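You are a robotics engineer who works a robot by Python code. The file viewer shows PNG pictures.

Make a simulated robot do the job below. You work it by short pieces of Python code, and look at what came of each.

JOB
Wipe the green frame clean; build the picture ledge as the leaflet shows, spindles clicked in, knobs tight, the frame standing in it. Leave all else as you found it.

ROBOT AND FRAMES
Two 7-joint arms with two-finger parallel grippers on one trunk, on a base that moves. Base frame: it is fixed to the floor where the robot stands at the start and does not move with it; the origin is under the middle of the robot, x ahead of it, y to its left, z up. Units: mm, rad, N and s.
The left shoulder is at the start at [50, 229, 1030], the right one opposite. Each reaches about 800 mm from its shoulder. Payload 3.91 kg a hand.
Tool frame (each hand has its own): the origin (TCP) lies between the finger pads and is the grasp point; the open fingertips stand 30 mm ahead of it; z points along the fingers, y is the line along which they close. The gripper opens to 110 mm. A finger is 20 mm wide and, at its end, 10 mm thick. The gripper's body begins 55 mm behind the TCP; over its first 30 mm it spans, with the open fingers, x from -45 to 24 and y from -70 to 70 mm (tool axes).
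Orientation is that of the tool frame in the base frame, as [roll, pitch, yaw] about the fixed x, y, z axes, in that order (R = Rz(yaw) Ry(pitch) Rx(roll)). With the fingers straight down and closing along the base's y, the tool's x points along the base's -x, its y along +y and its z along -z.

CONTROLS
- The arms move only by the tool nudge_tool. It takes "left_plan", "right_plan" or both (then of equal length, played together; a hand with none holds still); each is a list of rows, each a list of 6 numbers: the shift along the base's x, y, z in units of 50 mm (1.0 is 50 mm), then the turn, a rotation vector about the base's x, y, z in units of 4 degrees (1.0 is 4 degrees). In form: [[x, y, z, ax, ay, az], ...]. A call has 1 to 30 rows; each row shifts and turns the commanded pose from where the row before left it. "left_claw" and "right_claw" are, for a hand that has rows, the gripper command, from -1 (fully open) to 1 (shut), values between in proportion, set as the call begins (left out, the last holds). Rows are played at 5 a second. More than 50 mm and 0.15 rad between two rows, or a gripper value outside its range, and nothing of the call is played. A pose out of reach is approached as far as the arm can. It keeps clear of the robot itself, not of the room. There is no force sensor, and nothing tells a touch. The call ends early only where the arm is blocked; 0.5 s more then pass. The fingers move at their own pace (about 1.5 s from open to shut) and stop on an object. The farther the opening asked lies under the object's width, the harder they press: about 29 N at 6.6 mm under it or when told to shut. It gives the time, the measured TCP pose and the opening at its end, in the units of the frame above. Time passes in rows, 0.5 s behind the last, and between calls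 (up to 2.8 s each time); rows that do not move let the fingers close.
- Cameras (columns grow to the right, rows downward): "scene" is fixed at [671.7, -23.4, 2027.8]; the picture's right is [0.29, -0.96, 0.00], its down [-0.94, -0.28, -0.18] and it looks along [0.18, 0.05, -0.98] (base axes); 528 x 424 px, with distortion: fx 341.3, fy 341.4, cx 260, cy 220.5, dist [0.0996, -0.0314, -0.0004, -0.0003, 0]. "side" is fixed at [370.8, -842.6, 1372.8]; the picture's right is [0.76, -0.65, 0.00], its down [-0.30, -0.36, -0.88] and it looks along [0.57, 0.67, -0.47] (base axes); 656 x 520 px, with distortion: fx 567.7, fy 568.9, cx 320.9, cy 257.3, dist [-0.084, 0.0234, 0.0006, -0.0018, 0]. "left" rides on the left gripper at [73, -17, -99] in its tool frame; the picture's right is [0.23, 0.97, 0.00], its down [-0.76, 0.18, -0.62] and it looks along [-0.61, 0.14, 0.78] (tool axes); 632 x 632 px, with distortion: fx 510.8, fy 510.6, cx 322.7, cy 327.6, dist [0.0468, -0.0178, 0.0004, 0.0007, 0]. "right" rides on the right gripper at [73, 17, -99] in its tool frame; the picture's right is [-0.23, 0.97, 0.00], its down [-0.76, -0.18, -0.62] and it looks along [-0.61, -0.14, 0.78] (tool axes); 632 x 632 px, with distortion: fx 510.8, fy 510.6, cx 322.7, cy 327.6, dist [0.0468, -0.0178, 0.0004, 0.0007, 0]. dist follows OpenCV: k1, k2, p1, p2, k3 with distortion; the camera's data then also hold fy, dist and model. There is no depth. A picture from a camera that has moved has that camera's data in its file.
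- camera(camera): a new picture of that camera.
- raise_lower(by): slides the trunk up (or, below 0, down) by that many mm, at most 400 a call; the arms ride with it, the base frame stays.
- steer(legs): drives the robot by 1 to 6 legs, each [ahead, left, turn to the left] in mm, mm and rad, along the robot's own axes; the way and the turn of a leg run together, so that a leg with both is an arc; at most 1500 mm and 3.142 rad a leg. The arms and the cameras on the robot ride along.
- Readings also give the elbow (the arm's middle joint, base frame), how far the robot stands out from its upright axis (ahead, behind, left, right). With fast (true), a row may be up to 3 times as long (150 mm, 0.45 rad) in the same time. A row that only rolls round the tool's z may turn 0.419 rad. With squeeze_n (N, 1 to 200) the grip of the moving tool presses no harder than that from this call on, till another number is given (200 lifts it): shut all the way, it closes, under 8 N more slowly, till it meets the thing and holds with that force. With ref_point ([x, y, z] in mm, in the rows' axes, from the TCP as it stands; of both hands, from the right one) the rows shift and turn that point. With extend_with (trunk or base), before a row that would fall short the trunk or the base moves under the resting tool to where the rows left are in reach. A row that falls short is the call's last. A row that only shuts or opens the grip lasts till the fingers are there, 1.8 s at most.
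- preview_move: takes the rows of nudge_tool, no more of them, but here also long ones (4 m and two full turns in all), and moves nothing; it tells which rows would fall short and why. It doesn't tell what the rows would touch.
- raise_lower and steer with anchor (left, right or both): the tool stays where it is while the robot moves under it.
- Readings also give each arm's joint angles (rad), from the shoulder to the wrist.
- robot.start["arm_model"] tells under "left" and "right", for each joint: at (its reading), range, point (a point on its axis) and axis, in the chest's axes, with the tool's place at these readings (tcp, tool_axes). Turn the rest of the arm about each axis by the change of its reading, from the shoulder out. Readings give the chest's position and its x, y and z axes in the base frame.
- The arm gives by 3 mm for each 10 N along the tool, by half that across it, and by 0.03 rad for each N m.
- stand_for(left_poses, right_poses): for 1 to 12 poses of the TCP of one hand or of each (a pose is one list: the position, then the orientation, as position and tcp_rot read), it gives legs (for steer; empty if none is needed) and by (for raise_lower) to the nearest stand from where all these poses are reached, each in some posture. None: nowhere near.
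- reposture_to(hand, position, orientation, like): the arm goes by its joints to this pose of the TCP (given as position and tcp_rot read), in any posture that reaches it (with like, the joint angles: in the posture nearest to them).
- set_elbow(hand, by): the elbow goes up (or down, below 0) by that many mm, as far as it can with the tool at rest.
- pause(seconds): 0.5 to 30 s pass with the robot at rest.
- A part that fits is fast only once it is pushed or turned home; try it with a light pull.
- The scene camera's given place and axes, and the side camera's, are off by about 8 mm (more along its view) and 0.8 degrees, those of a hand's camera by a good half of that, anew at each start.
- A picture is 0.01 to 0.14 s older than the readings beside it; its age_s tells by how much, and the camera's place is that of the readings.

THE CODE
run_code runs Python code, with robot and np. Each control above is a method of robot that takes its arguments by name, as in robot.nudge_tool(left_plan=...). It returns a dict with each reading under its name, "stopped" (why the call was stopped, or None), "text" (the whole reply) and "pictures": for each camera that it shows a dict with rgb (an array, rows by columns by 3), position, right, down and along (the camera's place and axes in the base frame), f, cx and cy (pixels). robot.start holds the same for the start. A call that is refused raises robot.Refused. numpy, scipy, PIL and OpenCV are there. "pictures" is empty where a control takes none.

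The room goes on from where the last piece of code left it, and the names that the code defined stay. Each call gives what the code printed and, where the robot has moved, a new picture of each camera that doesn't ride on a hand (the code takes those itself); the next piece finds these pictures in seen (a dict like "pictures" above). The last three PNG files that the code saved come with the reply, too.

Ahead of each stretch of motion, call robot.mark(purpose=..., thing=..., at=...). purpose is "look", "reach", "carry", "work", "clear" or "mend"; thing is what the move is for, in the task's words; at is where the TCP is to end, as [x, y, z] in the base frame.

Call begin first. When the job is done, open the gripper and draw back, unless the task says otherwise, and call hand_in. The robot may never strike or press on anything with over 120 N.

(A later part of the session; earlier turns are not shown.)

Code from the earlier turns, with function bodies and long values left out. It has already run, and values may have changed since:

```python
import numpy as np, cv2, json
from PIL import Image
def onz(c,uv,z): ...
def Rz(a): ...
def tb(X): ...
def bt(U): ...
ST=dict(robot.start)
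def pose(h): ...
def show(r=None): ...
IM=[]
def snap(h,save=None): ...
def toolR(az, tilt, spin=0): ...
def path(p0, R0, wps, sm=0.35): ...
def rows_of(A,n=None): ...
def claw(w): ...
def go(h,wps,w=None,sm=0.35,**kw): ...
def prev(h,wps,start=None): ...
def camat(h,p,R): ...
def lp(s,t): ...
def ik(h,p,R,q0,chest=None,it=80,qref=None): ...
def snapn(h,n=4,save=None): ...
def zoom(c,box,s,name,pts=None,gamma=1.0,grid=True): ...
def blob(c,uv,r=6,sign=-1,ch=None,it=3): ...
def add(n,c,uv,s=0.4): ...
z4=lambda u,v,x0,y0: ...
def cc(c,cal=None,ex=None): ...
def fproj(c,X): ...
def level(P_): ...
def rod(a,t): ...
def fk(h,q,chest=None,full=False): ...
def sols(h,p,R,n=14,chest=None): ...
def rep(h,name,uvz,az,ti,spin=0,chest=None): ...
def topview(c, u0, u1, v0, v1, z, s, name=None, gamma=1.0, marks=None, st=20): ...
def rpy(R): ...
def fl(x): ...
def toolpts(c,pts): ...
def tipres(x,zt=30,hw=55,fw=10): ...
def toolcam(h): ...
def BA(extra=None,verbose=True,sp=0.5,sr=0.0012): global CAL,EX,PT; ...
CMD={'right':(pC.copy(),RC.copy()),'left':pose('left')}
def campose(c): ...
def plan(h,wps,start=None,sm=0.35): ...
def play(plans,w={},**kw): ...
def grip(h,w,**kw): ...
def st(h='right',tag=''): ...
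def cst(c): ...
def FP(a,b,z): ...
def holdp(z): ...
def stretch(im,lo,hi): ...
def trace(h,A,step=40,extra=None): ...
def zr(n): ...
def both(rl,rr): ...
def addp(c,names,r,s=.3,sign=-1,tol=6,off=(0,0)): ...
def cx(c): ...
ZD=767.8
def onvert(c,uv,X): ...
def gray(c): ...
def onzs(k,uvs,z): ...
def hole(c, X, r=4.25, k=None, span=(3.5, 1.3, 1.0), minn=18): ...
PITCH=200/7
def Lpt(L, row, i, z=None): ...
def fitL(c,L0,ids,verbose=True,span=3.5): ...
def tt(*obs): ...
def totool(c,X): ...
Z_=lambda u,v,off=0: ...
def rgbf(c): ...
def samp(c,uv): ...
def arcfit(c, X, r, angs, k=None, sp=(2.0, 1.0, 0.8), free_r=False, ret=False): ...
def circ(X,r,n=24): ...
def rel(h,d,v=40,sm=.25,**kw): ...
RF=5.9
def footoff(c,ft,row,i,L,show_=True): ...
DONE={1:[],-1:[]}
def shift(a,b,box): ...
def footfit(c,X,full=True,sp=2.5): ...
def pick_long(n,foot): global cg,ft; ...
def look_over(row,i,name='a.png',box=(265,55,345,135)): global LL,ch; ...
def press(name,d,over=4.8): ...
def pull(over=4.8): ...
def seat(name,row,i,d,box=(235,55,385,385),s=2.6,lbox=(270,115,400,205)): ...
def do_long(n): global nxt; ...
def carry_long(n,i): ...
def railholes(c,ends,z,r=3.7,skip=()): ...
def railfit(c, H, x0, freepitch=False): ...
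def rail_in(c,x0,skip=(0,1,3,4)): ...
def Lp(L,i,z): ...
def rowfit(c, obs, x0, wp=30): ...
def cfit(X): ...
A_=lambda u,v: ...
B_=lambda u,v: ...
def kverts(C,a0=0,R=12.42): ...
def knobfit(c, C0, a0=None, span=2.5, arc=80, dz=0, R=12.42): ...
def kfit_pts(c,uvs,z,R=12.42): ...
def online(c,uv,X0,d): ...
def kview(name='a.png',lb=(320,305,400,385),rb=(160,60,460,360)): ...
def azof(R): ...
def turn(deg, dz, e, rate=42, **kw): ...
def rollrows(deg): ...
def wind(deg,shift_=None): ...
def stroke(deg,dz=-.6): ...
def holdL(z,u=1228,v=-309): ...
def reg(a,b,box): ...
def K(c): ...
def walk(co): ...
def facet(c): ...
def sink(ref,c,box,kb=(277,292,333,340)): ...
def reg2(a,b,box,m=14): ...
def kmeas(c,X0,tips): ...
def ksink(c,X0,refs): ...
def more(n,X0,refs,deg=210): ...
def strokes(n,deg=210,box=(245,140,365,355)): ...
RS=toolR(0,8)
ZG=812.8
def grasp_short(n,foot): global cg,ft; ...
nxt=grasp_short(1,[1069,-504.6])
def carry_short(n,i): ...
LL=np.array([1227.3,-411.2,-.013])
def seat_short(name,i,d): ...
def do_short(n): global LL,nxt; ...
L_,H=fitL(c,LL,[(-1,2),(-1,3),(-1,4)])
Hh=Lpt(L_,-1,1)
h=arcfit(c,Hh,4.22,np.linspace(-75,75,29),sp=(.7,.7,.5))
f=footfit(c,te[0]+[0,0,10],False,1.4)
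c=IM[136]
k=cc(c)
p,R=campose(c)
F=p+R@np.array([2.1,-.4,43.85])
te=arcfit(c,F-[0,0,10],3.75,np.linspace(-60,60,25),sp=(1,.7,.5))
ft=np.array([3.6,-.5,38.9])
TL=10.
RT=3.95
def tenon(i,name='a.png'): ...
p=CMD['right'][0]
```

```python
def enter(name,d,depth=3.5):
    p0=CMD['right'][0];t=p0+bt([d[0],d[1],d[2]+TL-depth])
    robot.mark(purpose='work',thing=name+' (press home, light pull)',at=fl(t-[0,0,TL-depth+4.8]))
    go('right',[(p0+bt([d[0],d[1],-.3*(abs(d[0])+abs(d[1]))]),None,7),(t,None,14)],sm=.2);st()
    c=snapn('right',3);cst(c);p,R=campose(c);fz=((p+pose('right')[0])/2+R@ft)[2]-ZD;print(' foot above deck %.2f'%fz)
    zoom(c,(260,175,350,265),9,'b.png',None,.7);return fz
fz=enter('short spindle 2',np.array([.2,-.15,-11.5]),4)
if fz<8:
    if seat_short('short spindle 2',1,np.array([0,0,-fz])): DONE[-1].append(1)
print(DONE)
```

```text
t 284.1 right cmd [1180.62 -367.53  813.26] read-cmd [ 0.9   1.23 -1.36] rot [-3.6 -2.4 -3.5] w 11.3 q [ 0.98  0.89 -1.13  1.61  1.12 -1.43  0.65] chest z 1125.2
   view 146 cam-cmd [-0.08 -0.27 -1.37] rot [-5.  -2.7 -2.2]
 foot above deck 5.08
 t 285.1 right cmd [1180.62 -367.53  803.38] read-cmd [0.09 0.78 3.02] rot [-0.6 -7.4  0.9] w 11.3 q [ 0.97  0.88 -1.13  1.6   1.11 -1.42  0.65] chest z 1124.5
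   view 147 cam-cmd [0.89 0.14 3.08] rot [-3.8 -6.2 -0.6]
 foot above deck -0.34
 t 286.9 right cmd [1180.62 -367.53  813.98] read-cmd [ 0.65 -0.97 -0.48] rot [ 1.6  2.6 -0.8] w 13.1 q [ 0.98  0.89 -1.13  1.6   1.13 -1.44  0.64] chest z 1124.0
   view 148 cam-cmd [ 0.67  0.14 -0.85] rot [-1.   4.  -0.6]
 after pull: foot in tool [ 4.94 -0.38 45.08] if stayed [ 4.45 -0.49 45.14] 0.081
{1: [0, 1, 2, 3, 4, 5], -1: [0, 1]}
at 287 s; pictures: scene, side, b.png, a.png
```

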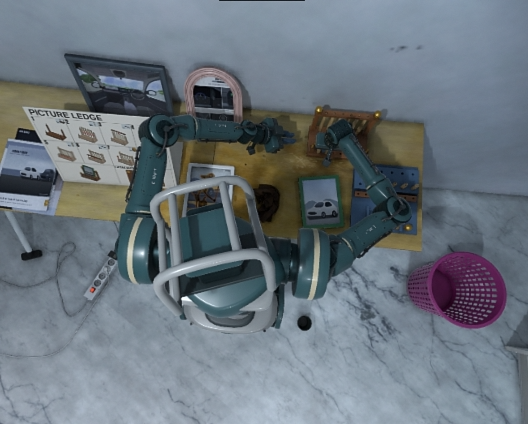

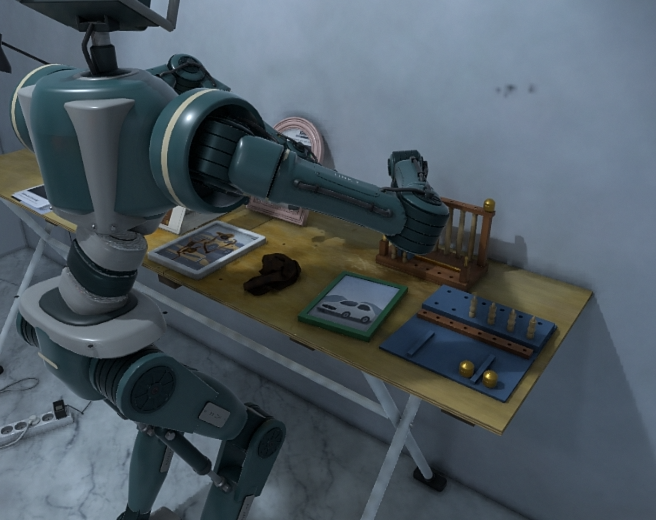

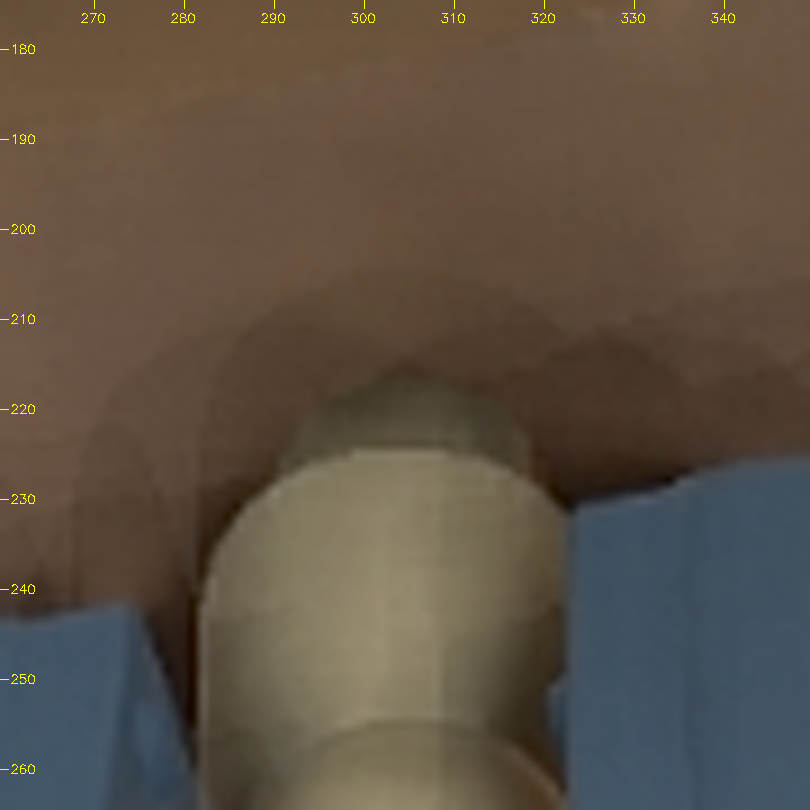

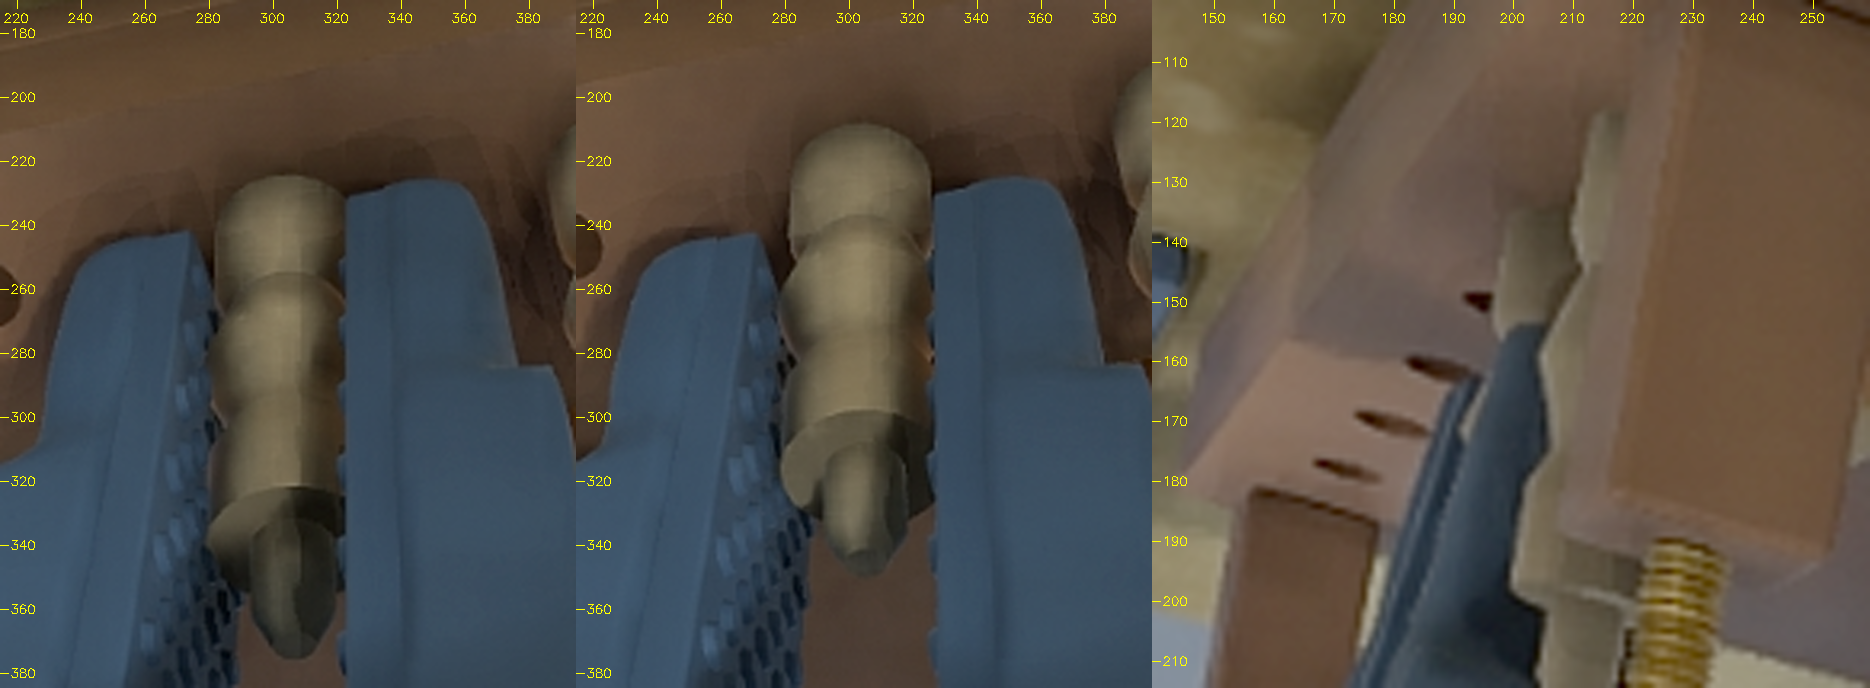

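```python
LL=np.array([1227.2,-411.3,-.012]);BIAS=np.array([-.35,.3,0]);HOV=13.6
def carry_short(n,i):
    h=tb(Lpt(LL,-1,i));p=tb(CMD['right'][0]);t=h+[0,0,HOV]-tb(RS@ft)+BIAS
    robot.mark(purpose='carry',thing=f'short spindle {n}',at=fl(bt(t)))
    zt=874
    w=[(bt([p[0],p[1],p[2]+20]),None,65),(bt([p[0]+8,p[1]+.1*(t[1]-p[1]),zt]),None,170),(bt([1136,t[1]-8,zt]),None,220),(bt([t[0]-3,t[1],864]),None,170),(bt([t[0],t[1],848]),None,90),(bt(t),None,45)]
    go('right',w,sm=.3);st()
def do_short(n):
    global nxt
    i=n-1;p=tb(CMD['right'][0]);g=np.array([nxt[0]-3.1,nxt[1]-.1,ZG])
    robot.mark(purpose='reach',thing=f'short spindle {n}',at=fl(bt(g)))
    w=[(bt([p[0],p[1],p[2]+1]),None,5),(bt([p[0]-2,p[1],856]),None,110),(bt([p[0]-45,p[1]-25,868]),None,200),(bt([g[0]+14,g[1]+18,864]),None,230),(bt([g[0],g[1],846]),None,130),(bt(g),None,65)]
    go('right',w,w=19,sm=.3,squeeze_n=200);st()
    nxt=grasp_short(n,nxt)
    assert 10<ST['right_width']<12.6 and abs(ft[1])<1.5
    carry_short(n,i);finish_short(n)
def finish_short(n):
    i=n-1;dt_,df_=tenon(i,'c.png');d=(dt_+df_)/2;d[2]=df_[2];d[0]-=.25;print(' d',d)
    if np.abs(d[:2]).max()>2.2 or np.abs(dt_-df_)[:2].max()>1: print('not entered');return
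    d[:2]*=.8
    fz=enter(f'short spindle {n}',d,3.5)
    if fz<8.2:
        if seat_short(f'short spindle {n}',i,np.array([0,0,-fz])): DONE[-1].append(i)
    print(DONE)
do_short(3)
```

```text
t 290.4 right cmd [1065.14 -580.91  812.8 ] read-cmd [ 0.44  0.4  -1.3 ] rot [ 2.6 -0.4 -1.6] w 18.9 q [ 0.72  1.49 -1.06  1.67  1.45 -1.1   0.18] chest z 1124.0
   view 150 cam-cmd [ 1.36 -0.85 -0.3 ] rot [-2.   1.1 -1.6]
 width 11.3 foot [1069.12 -582.16  768.5 ] 0.063 tool [ 3.49 -0.32 43.94]
 next [1068.81 -619.69  768.5 ] 0.052
 t 294.0 right cmd [1179.36 -395.86  825.39] read-cmd [ 0.83 -0.49 -0.79] rot [ 0.6 -0.4 -2.9] w 11.2 q [ 0.97  0.94 -1.08  1.6   1.16 -1.45  0.58] chest z 1122.7
 L [1226.46 -412.69] yaw -0.0090 [(-1, 3, [0.0, 0.15], np.float64(4.25)), (-1, 4, [0.0, -0.01], np.float64(4.23)), (-1, 5, [0.0, -0.13], np.float64(4.26))]
 hole [1181.53 -397.71  767.8 ] row [1181.59 -398.    767.8 ] | needed by tenon [ 0.24 -0.2  -2.89] 0.039 by foot [ -0.02  -0.14 -12.89] 0.09
   view 151 cam-cmd [-0.31 -1.28 -0.71] rot [-1.9 -1.1 -2.9]
 d [ -0.14  -0.17 -12.89]
 t 295.0 right cmd [1179.25 -395.99  819.  ] read-cmd [-0.02 -0.06  1.  ] rot [ 2.6 -0.4 -1.6] w 11.2 q [ 0.96  0.94 -1.09  1.6   1.15 -1.44  0.58] chest z 1122.7
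   view 152 cam-cmd [ 0.68  0.23 -0.43] rot [-0.4  0.  -0.4]
 foot above deck 7.49
 t 296.2 right cmd [1179.25 -395.99  806.71] read-cmd [0.34 0.69 6.49] rot [ 2.6 -1.4 -2.6] w 11.2 q [ 0.95  0.94 -1.09  1.59  1.15 -1.42  0.57] chest z 1122.4
   view 153 cam-cmd [-1.83 -0.81  5.21] rot [-2.  -0.3 -3.8]
 foot above deck 0.13
 t 297.8 right cmd [1179.25 -395.99  819.96] read-cmd [-1.06 -0.15 -1.96] rot [ 2.6 -0.4 -2.6] w 13.3 q [ 0.96  0.94 -1.08  1.59  1.15 -1.44  0.58] chest z 1122.9
   view 154 cam-cmd [ 0.94 -1.04 -2.18] rot [-1.7  0.1 -3.6]
 after pull: foot in tool [ 4.73 -0.3  49.81] if stayed [ 4.32 -0.31 49.86] 0.068
{1: [0, 1, 2, 3, 4, 5], -1: [0, 1, 2]}
at 298 s; pictures: scene, side, c.png, b.png, a.png
```

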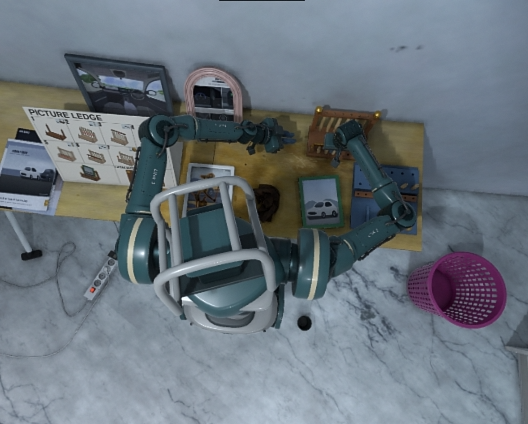

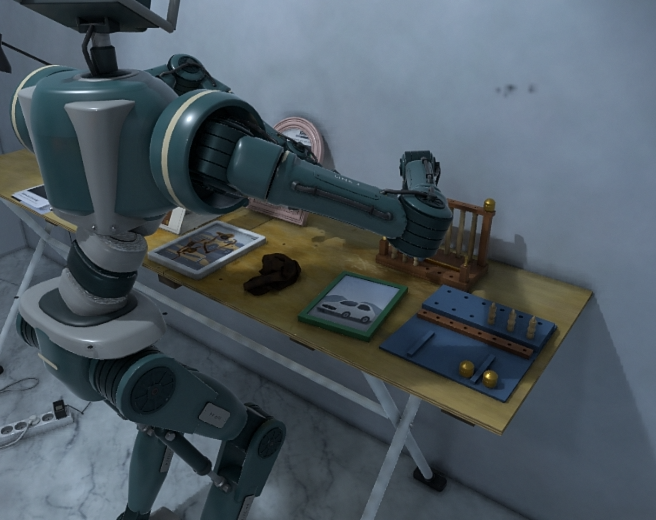

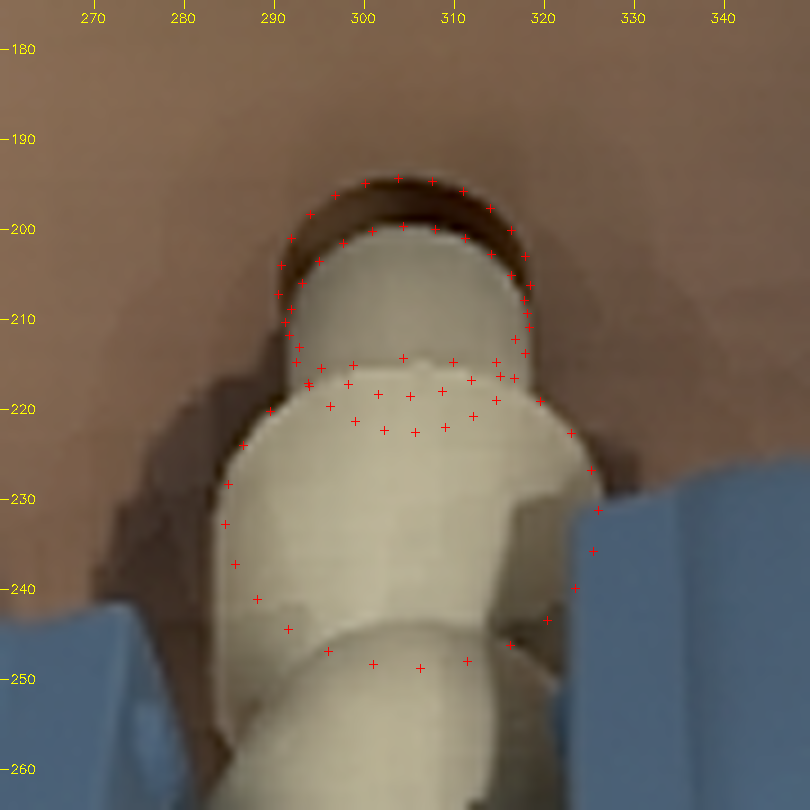

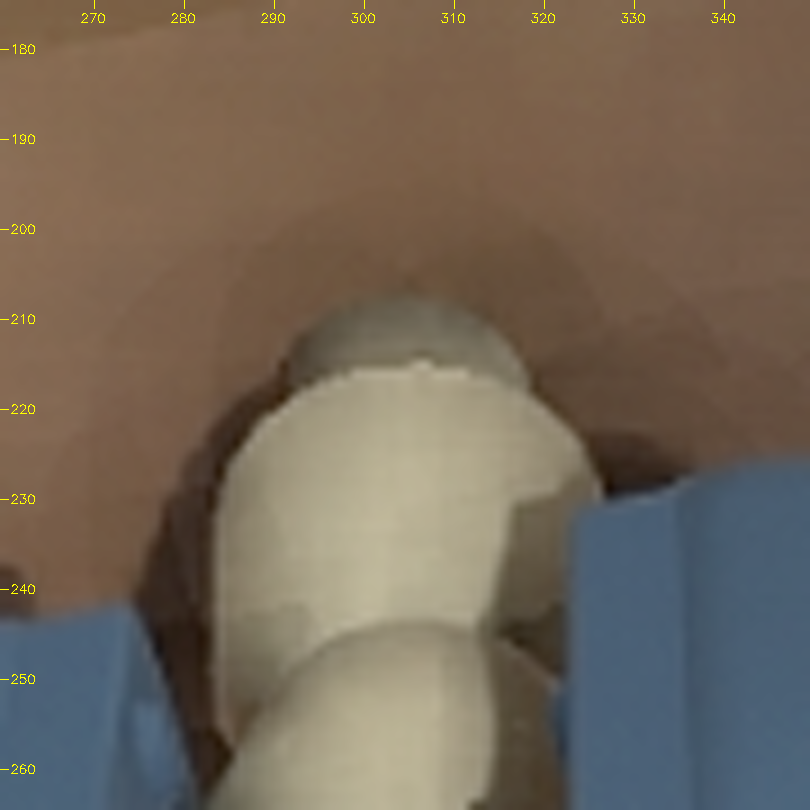

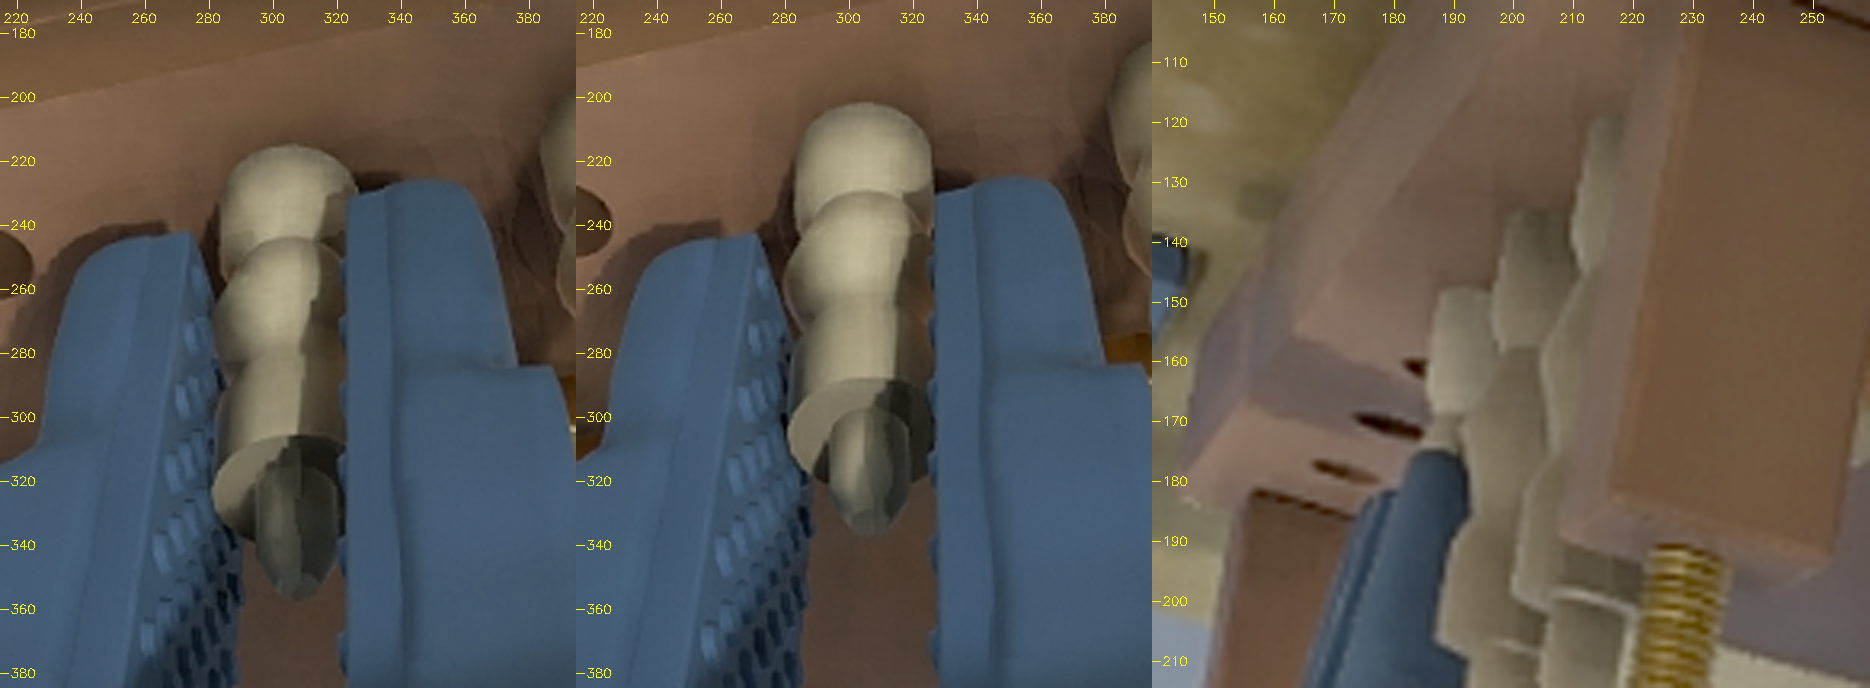

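```python
do_short(4)
```

```text
t 301.6 right cmd [1065.71 -619.79  812.8 ] read-cmd [-1.19  0.7  -1.5 ] rot [ 2.6 -0.4 -2.6] w 18.9 q [ 0.71  1.5  -1.05  1.54  1.52 -1.09  0.04] chest z 1124.9
   view 156 cam-cmd [ 0.41  0.22 -2.7 ] rot [-0.6  0.9 -3.1]
 width 11.4 foot [1067.64 -619.66  768.5 ] 0.057 tool [ 4.25 -0.05 41.41]
 next [1067.25 -656.5   768.5 ] 0.034
 t 305.3 right cmd [1180.13 -424.69  823.  ] read-cmd [ 1.38 -0.23  0.5 ] rot [ 2.6 -0.4 -2.6] w 11.4 q [ 0.94  0.98 -1.04  1.56  1.17 -1.43  0.5 ] chest z 1126.7
 L [1227.16 -411.82] yaw -0.0100 [(-1, 4, [-0.0, 0.12], np.float64(4.27)), (-1, 5, [0.0, -0.12], np.float64(4.25))]
 hole [1181.91 -425.26  767.8 ] row [1182.02 -425.65  767.8 ] | needed by tenon [ 0.76 -0.36 -4.59] 0.029 by foot [  0.53  -0.18 -14.59] 0.046
   view 157 cam-cmd [-0.11 -0.29  0.99] rot [ 0.2  2.  -2.7]
 d [  0.4   -0.27 -14.59]
 t 306.6 right cmd [1180.44 -424.91  814.91] read-cmd [1.66 0.38 8.09] rot [ 0.6 -6.4 -2.9] w 11.3 q [ 0.94  0.98 -1.04  1.55  1.17 -1.42  0.5 ] chest z 1127.3
   view 158 cam-cmd [ 0.36 -0.25  6.79] rot [-1.8 -3.5 -2.1]
 foot above deck 12.96
{1: [0, 1, 2, 3, 4, 5], -1: [0, 1, 2]}
at 307 s; pictures: scene, side, c.png, b.png
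```

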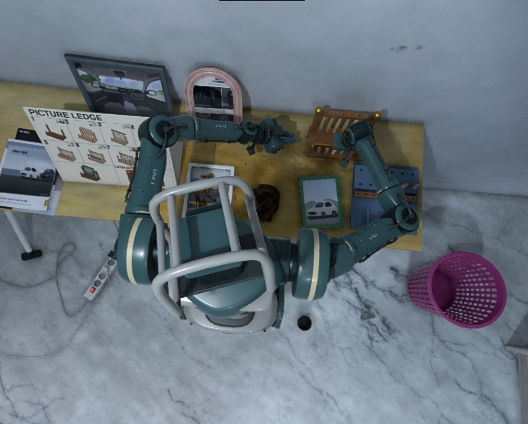

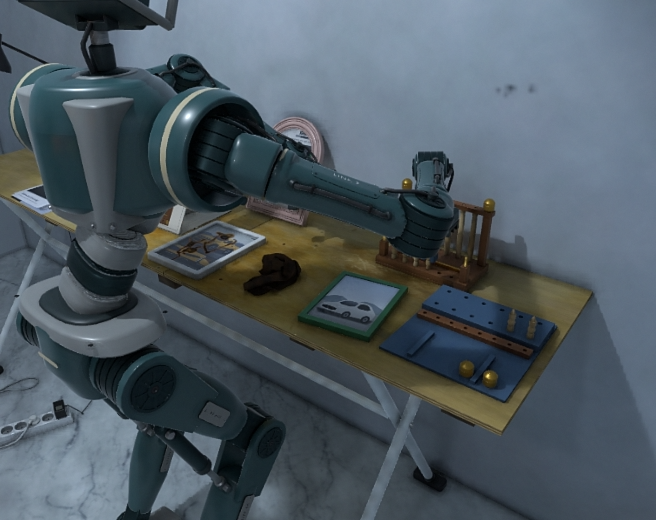

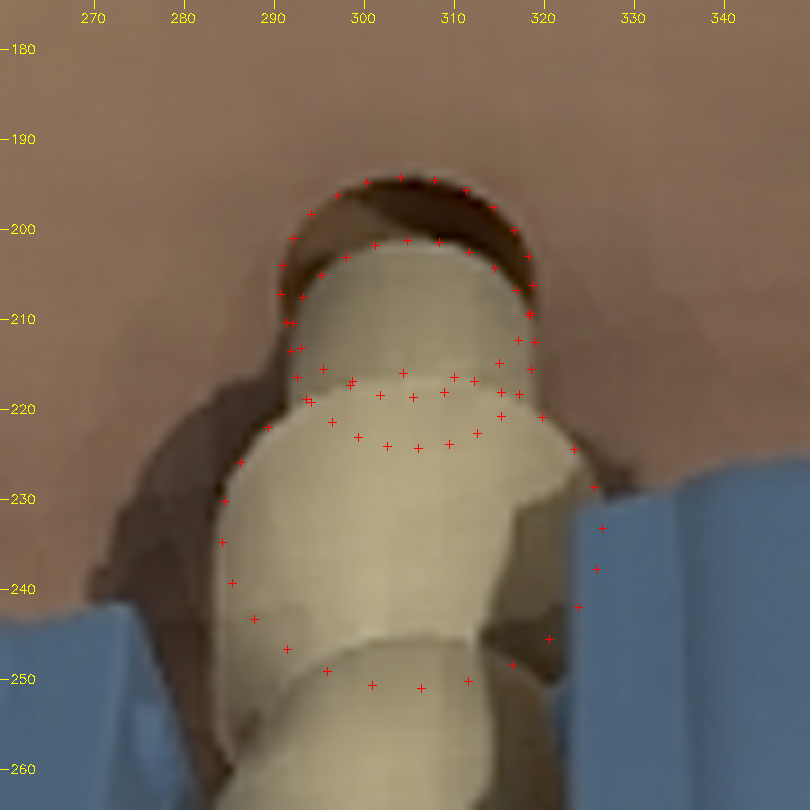

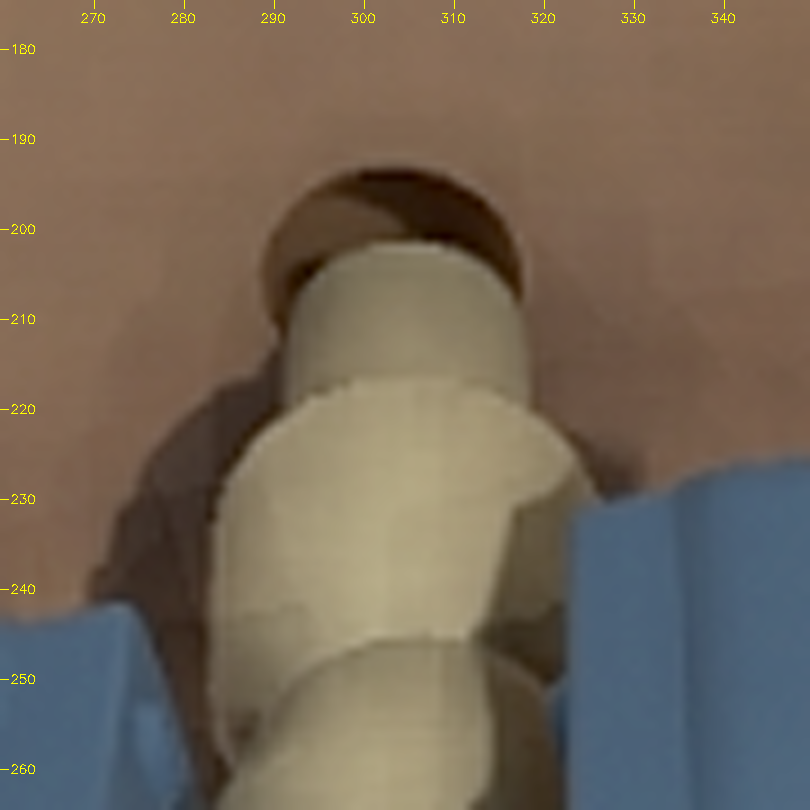

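```python
def rescale(c,ids):
    # shift the camera's height so that the row's pitch comes out right
    X=[hole(c,Lpt(LL,r_,i))[0] for r_,i in ids];sp=np.linalg.norm(X[-1]-X[0])/abs(ids[-1][1]-ids[0][1])
    H=cc(c)['position'][2]-ZD;dz=H*(PITCH/sp-1);return dict(c,position=np.array(c['position'])+[0,0,dz]),dz
for j,ids in ((136,[1,2,3]),(138,[1,2,3]),(142,[2,3,4]),(143,[2,3,4]),(145,[2,3,4]),(147,[2,3,4]),(151,[3,4,5]),(153,[3,4,5]),(157,[4,5]),(158,[4,5])):
    c=IM[j];c2r,dz=rescale(c,[(-1,i) for i in ids]);print(j,'dz %.2f'%dz,'tcp z',round(campose(c2r)[0][2],2),'cmd',round(c['cmd'][0][2],2),'read',round(c['tcp'][2],2))
c=rescale(IM[158],[(-1,4),(-1,5)])[0];k=cc(c)
h=arcfit(c,Lpt(fitL(c,LL,[(-1,4),(-1,5)])[0],-1,3),4.22,np.linspace(-75,75,29),sp=(.7,.7,.5))
te=arcfit(c,h[0]+bt([2,.4,0]),RT,np.linspace(-60,60,25),sp=(1,.7,.5));print('tenon end if on deck',tb(te[0]-h[0]),totool(c,te[0]))
# tip and foot together give the spindle's depth in the tool
for j in (135,141,150,156):
    c=IM[j];print(j,'cam',round(campose(c)[0][2]-ZG,2),'read',round(c['tcp'][2]-ZG,2))
```

```text
136 dz -0.50 tcp z 827.51 cmd 828.01 read 828.1
138 dz -0.01 tcp z 811.12 cmd 806.72 read 811.2
142 dz -0.97 tcp z 826.8 cmd 827.66 read 828.0
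143 dz 0.06 tcp z 816.8 cmd 806.26 read 818.0
145 dz -0.77 tcp z 817.54 cmd 818.76 read 818.0
147 dz -0.72 tcp z 805.75 cmd 803.38 read 806.4
151 dz -0.65 tcp z 824.04 cmd 825.39 read 824.6
153 dz -0.15 tcp z 811.78 cmd 806.71 read 813.2
157 dz -1.13 tcp z 822.86 cmd 823.0 read 823.5
158 dz 0.41 tcp z 822.1 cmd 814.91 read 823.0
 L [1226.52 -411.7 ] yaw -0.0077 [(-1, 4, [-0.01, -0.0], np.float64(4.23)), (-1, 5, [0.01, 0.0], np.float64(4.21))]
tenon end if on deck [ 2.48 -0.12  0.  ] [ 4.73 -0.52 54.18]
135 cam -0.59 read -0.6
141 cam -0.94 read -1.2
150 cam -0.3 read -1.3
156 cam -2.7 read -1.7
at 307 s; pictures: none, as the robot has not moved
```

```python
ft=np.array([3.45,-.1,43.1])
p=CMD['right'][0]
robot.mark(purpose='mend',thing='short spindle 4',at=fl(p+bt([-1,0,2.5])))
go('right',[(p+bt([-.5,0,7.8]),None,22),(p+bt([-1.0,0,7.8]),None,3),(p+bt([-1.0,0,2.5]),None,12)],sm=.2);st()
c=snapn('right',3);c=rescale(c,[(-1,4),(-1,5)])[0];cst(c);p,R=campose(c);fz=(p+R@ft)[2]-ZD;print('foot above deck',fz)
zoom(c,(260,175,350,265),9,'b.png',None,.7)
if fz<8.2:
    if seat_short('short spindle 4',3,np.array([0,0,-fz])): DONE[-1].append(3)
print(DONE)
```

```text
t 308.0 right cmd [1179.44 -424.91  817.41] read-cmd [2.17 0.48 5.59] rot [ 0.6 -8.4 -0.9] w 11.3 q [ 0.94  0.98 -1.04  1.56  1.17 -1.42  0.5 ] chest z 1127.3
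   view 159 cam-cmd [1.05 0.84 4.77] rot [-2.1 -6.7 -2.4]
foot above deck 11.235016367762
{1: [0, 1, 2, 3, 4, 5], -1: [0, 1, 2]}
at 308 s; pictures: scene, side, b.png
```

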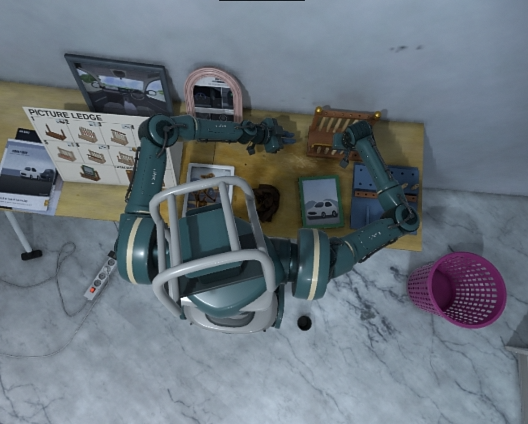

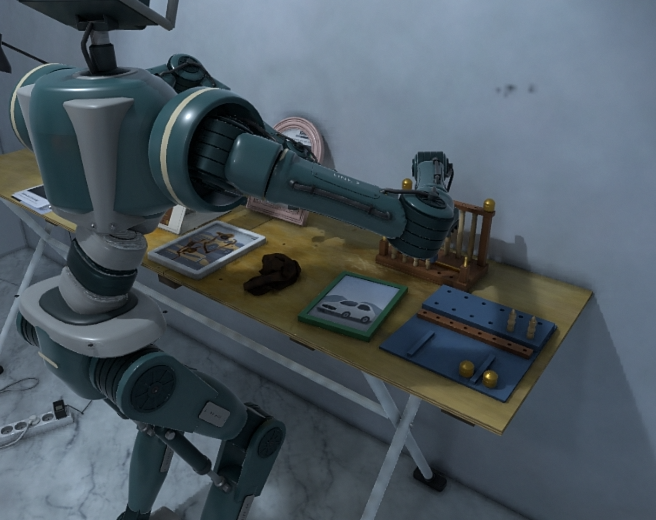

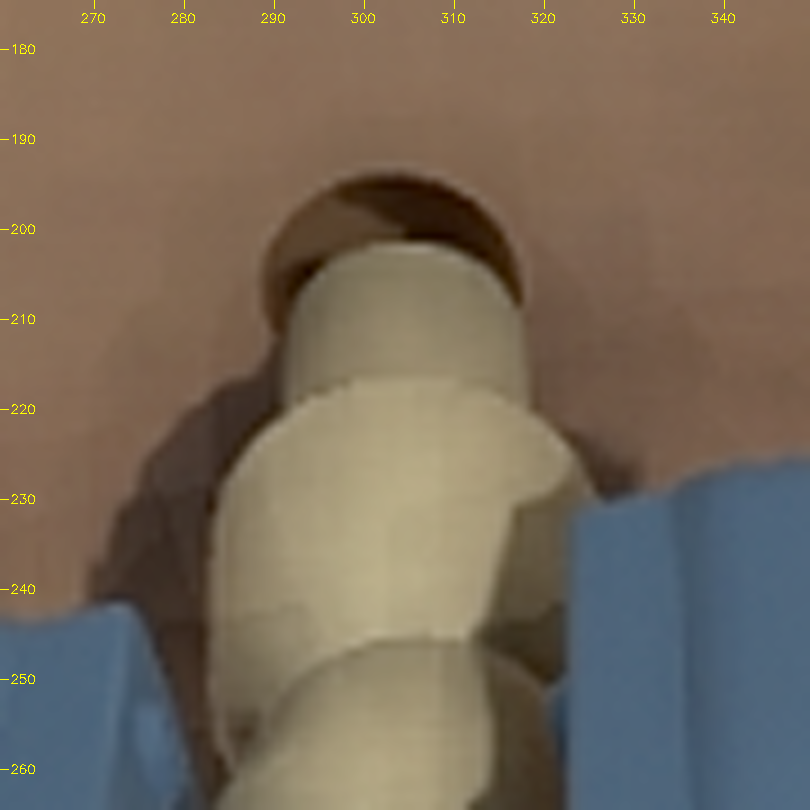

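```python
def tenon(i,name='a.png'):
    c0=snapn('right',5);ids=[(-1,j) for j in range(6) if j not in DONE[-1] and j!=i][:3]
    if len(ids)>=2: c,dz=rescale(c0,ids)
    else:
        dz=(c0['tcp'][2]+CMD['right'][0][2]-.9)/3-2*campose(c0)[0][2]/3-.2;c=dict(c0,position=np.array(c0['position'])+[0,0,dz])
    k=cc(c);p,R=campose(c);F=p+R@ft
    Lr=fitL(c,LL,ids)[0] if ids else LL
    te=arcfit(c,F-[0,0,TL],RT,np.linspace(-60,60,25),sp=(1.4,.7,.5));f=footfit(c,F,False,1.4)
    h=arcfit(c,Lpt(Lr,-1,i),4.22,np.linspace(-65,65,27),sp=(.34 if len(ids)>1 else 1.7,.5,.4))
    print(' dz %.2f'%dz,'hole',tb(h[0]),'row',tb(Lpt(Lr,-1,i)),'| needed by tenon',tb(h[0]-te[0]),round(te[2],3),'by foot',tb(h[0]-f[0]),round(f[2],3));cst(c)
    zoom(c,(260,175,350,265),9,name,np.r_[fproj(k,circ(f[0],RF)),fproj(k,circ(h[0],4.22)),fproj(k,circ(te[0],RT))],.7)
    return tb(h[0]-te[0]),tb(h[0]-f[0])
p=CMD['right'][0]
go('right',[(p+bt([0,0,4.5]),None,20),(p+bt([-.6,0,7.2]),None,10)],sm=.2);st()
dt_,df_=tenon(3)
```

```text
t 309.3 right cmd [1178.84 -424.91  824.61] read-cmd [ 0.79  0.28 -2.11] rot [ 0.6  0.6 -1.9] w 11.3 q [ 0.97  0.99 -1.08  1.57  1.19 -1.42  0.51] chest z 1123.5
 L [1227.78 -411.51] yaw -0.0076 [(-1, 4, [-0.01, 0.0], np.float64(4.24)), (-1, 5, [0.01, -0.0], np.float64(4.2))]
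 dz -0.34 hole [1182.63 -425.46  767.8 ] row [1182.67 -425.45  767.8 ] | needed by tenon [ 0.51  0.17 -2.1 ] 0.033 by foot [  0.26   0.19 -12.1 ] 0.071
   view 160 cam-cmd [ 1.16 -0.19 -1.55] rot [-2.2  1.2 -1.9]
at 309 s; pictures: scene, side, a.png
```

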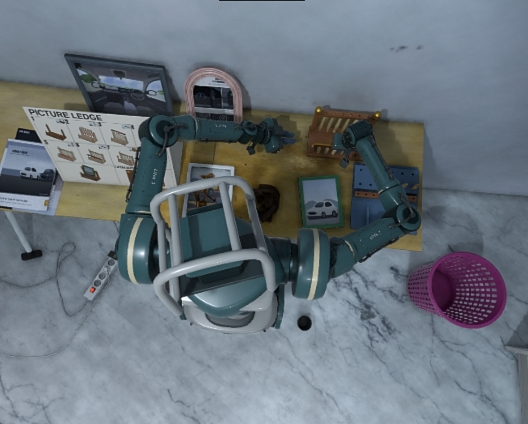

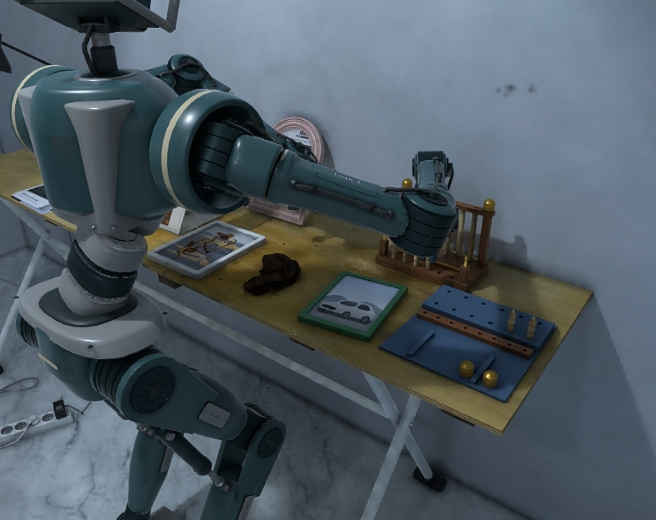

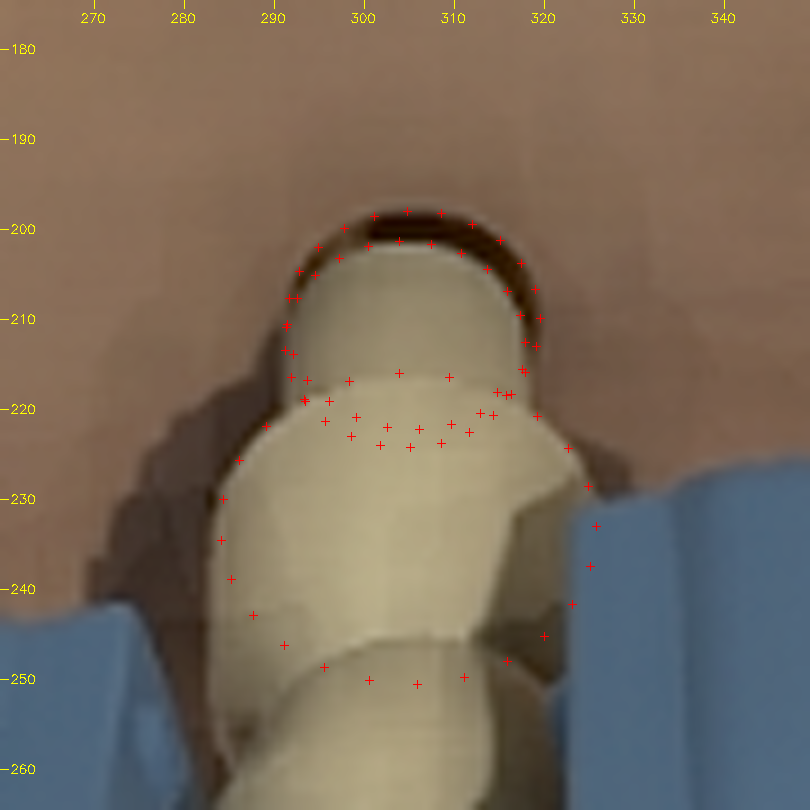

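```python
fz=enter('short spindle 4',np.array([0,.1,-12.1]),4.5)
if fz<8.2:
    if seat_short('short spindle 4',3,np.array([0,0,-fz])): DONE[-1].append(3)
print(DONE)
```

```text
t 310.2 right cmd [1178.84 -424.81  818.01] read-cmd [-0.65  1.6  -0.21] rot [ 2.6  0.6 -1.6] w 11.3 q [ 0.96  0.99 -1.09  1.56  1.19 -1.41  0.51] chest z 1123.8
   view 161 cam-cmd [ 0.78 -0.22 -0.3 ] rot [-2.2  2.2 -1.9]
 foot above deck 6.79
 t 311.4 right cmd [1178.84 -424.81  806.42] read-cmd [ 0.94 -0.06  4.98] rot [ 2.6 -1.4 -3.6] w 11.3 q [ 0.95  0.98 -1.09  1.55  1.18 -1.39  0.5 ] chest z 1123.1
   view 162 cam-cmd [-0.31  0.49  4.38] rot [-1.7 -0.1 -3.1]
 foot above deck -0.16
 t 313.2 right cmd [1178.84 -424.81  818.5 ] read-cmd [ 0.67  0.61 -0.7 ] rot [ 1.6  4.6 -3.8] w 13.2 q [ 0.96  0.98 -1.08  1.56  1.19 -1.41  0.5 ] chest z 1123.0
   view 163 cam-cmd [-0.03 -0.49 -2.92] rot [ 2.3  5.2 -3.6]
 after pull: foot in tool [ 5.49 -0.18 47.47] if stayed [ 4.07 -0.11 47.66] 0.056
{1: [0, 1, 2, 3, 4, 5], -1: [0, 1, 2]}
at 313 s; pictures: scene, side, b.png, a.png
```

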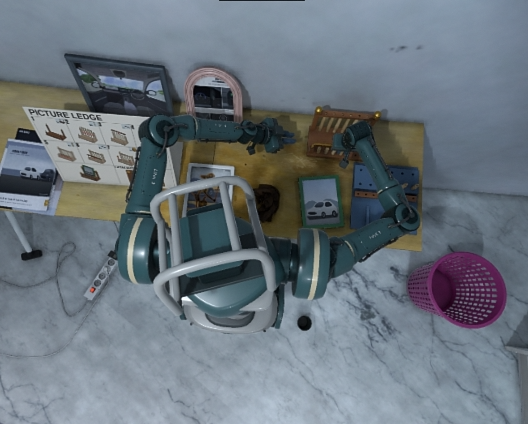

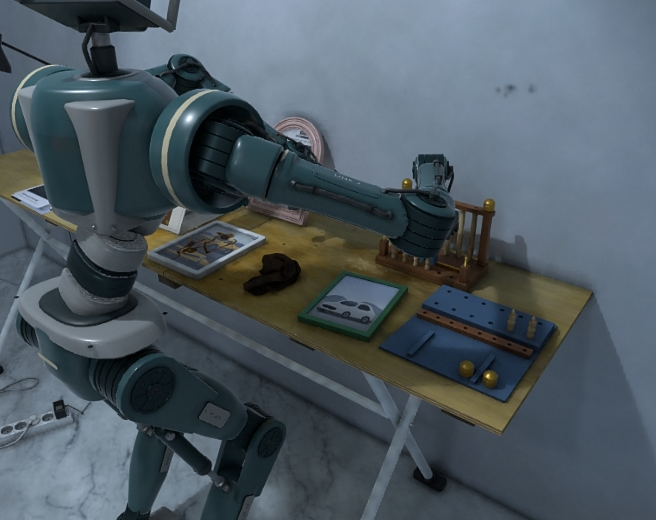

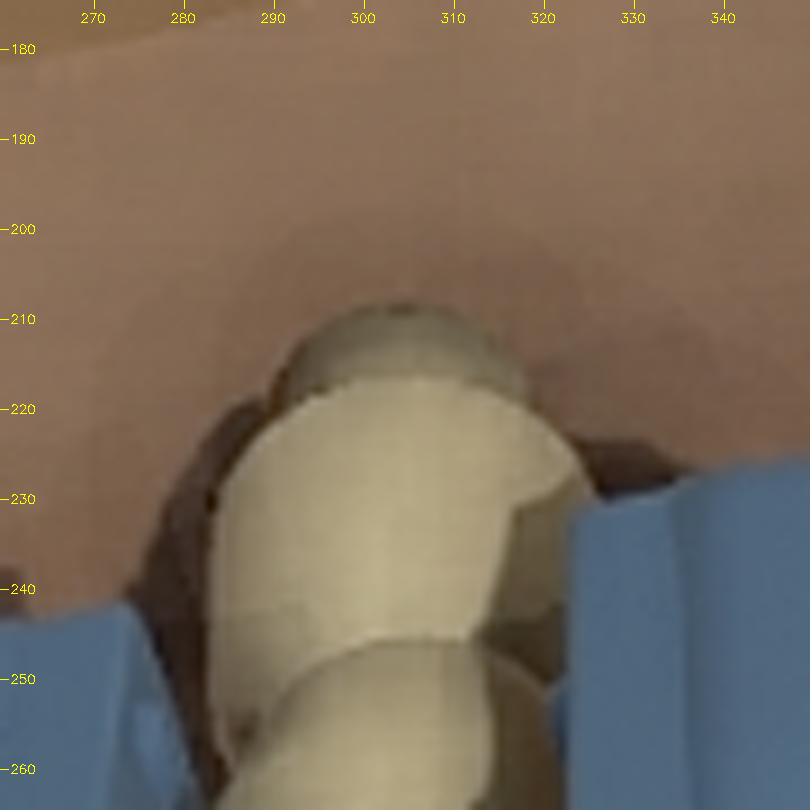

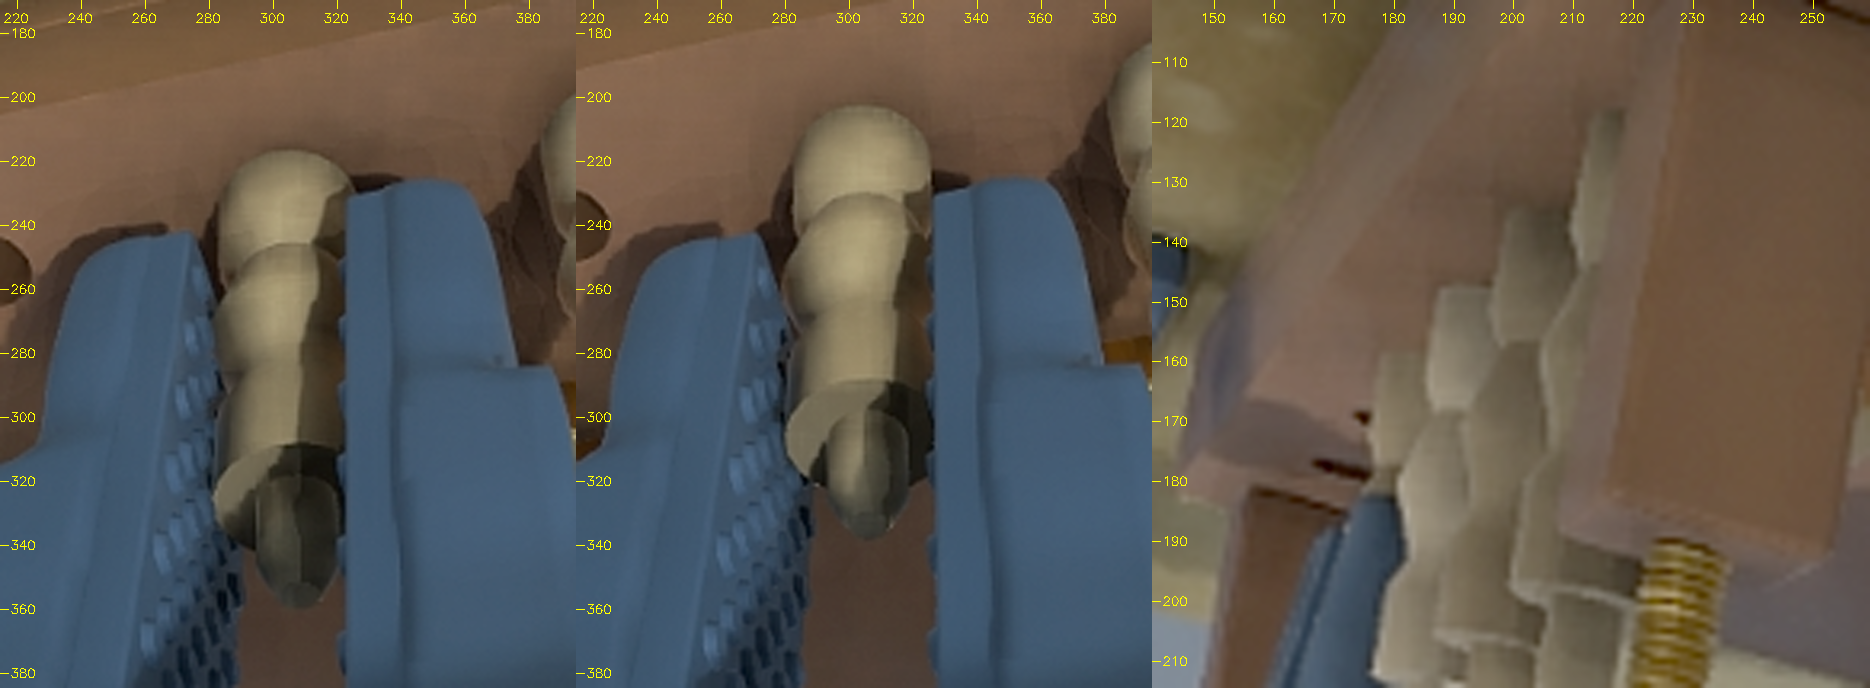

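```python
DONE[-1].append(3)
LL=np.array([1227.0,-411.6,-.009]);BIAS=np.array([-.7,.35,0]);TL=10.
def blendz(c,prior=-.8):
    zc=campose(c)[0][2];z=(zc+c['tcp'][2]+CMD[c['cam']][0][2]+prior)/3
    return dict(c,position=np.array(c['position'])+[0,0,z-zc])
def grasp_short(n,foot):
    global ft,cg
    grip('right',0);cg=blendz(snapn('right',4),-.7);cst(cg)
    f=footfit(cg,bt([*foot,768.5]));ft=totool(cg,f[0]);print(' width',ST['right_width'],'foot',tb(f[0]),round(f[2],3),'tool',ft)
    nx=footfit(cg,f[0]+bt([0,-37.9,0])) if n<6 else None
    if nx: print(' next',tb(nx[0]),round(nx[2],3))
    return tb(nx[0])[:2] if nx else None
def tenon(i,name='a.png'):
    c=blendz(snapn('right',5),-.9);k=cc(c);p,R=campose(c);F=p+R@ft
    te=arcfit(c,F-[0,0,TL],RT,np.linspace(-60,60,25),sp=(1.4,.7,.5));f=footfit(c,F,False,1.4)
    nb={j:(footfit(c,Lpt(LL,-1,j))[0] if j in DONE[-1] else hole(c,Lpt(LL,-1,j))[0]) for j in (i-2,i-1,i+1) if j<6}
    X=np.mean([nb[j]-Lpt(LL,-1,j) for j in nb if j!=i-2],0)+Lpt(LL,-1,i)
    h=arcfit(c,X,4.22,np.linspace(-65,65,27),sp=(.67,.5,.4))
    print(' neighbours',{j:tb(x)[:2] for j,x in nb.items()})
    print(' hole',tb(h[0]),'row',tb(X),'| needed by tenon',tb(h[0]-te[0]),round(te[2],3),'by foot',tb(h[0]-f[0]),round(f[2],3));cst(c)
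    zoom(c,(260,175,350,265),9,name,np.r_[fproj(k,circ(f[0],RF)),fproj(k,circ(h[0],4.22)),fproj(k,circ(te[0],RT))],.7)
    return tb(h[0]-te[0]),tb(h[0]-f[0])
def finish_short(n):
    i=n-1;dt_,df_=tenon(i,'c.png');d=(dt_+df_)/2;d[2]=df_[2];d[0]-=.35;print(' d',d)
    if np.abs(d[:2]).max()>1.5 or np.abs(dt_-df_)[:2].max()>1: print('not entered');return
    fz=enter(f'short spindle {n}',d,3)
    if fz<8.8:
        if seat_short(f'short spindle {n}',i,np.array([0,0,-fz])): DONE[-1].append(i)
    print(DONE)
HOV=14.2
nxt=np.array([1068.3,-657.5])
do_short(5)
```

```text
t 316.6 right cmd [1065.2 -657.6  812.8] read-cmd [ 1.29 -0.72 -1.  ] rot [-3.6  1.6 -2.5] w 18.9 q [ 0.7   1.48 -1.02  1.4   1.57 -1.11 -0.1 ] chest z 1123.0
   view 165 cam-cmd [ 1.51  0.19 -0.95] rot [-3.7  3.  -1.1]
 width 11.6 foot [1067.9  -657.67  768.5 ] 0.056 tool [ 4.72 -0.1  43.11]
 next [1067.48 -695.    768.5 ] 0.044
 t 320.3 right cmd [1179.59 -453.61  825.35] read-cmd [ 0.79  0.63 -0.95] rot [-3.6  1.6 -2.5] w 11.6 q [ 0.95  1.02 -1.03  1.52  1.2  -1.42  0.42] chest z 1123.1
 neighbours {2: array([1182.16, -395.81]), 3: array([1181.57, -425.17]), 5: array([1181.16, -482.55])}
 hole [1181.37 -453.93  767.8 ] row [1181.36 -453.86  767.8 ] | needed by tenon [-0.81 -0.29 -3.17] 0.04 by foot [ -1.02  -0.19 -13.17] 0.065
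   view 166 cam-cmd [ 1.86  0.38 -1.02] rot [-5.4  3.7 -3.5]
 d [ -1.27  -0.24 -13.17]
 t 321.5 right cmd [1178.33 -453.85  819.18] read-cmd [ 0.61  0.77 -0.48] rot [-3.6  1.6 -2.5] w 11.6 q [ 0.93  1.02 -1.03  1.52  1.2  -1.4   0.42] chest z 1123.1
   view 167 cam-cmd [ 0.32 -0.28 -1.62] rot [-4.5  2.1 -1.8]
 foot above deck 6.98
 t 322.7 right cmd [1178.33 -453.85  807.4 ] read-cmd [ 1.15 -0.06  3.9 ] rot [-0.6 -3.4 -2.1] w 11.6 q [ 0.92  1.01 -1.04  1.51  1.19 -1.38  0.42] chest z 1124.1
   view 168 cam-cmd [1.78 0.72 4.89] rot [-2.4 -2.2 -1.5]
 foot above deck 1.14
 t 324.3 right cmd [1178.33 -453.85  819.2 ] read-cmd [-0.18 -0.09 -2.  ] rot [ 1.6  3.6 -1.8] w 12.9 q [ 0.93  1.02 -1.03  1.52  1.2  -1.4   0.42] chest z 1123.1
   view 169 cam-cmd [-0.02 -0.64 -2.79] rot [-3.1  3.6  0.3]
 after pull: foot in tool [ 4.15 -0.15 48.49] if stayed [ 5.44 -0.08 48.31] 0.057
{1: [0, 1, 2, 3, 4, 5], -1: [0, 1, 2, 3]}
at 324 s; pictures: scene, side, c.png, b.png, a.png
```

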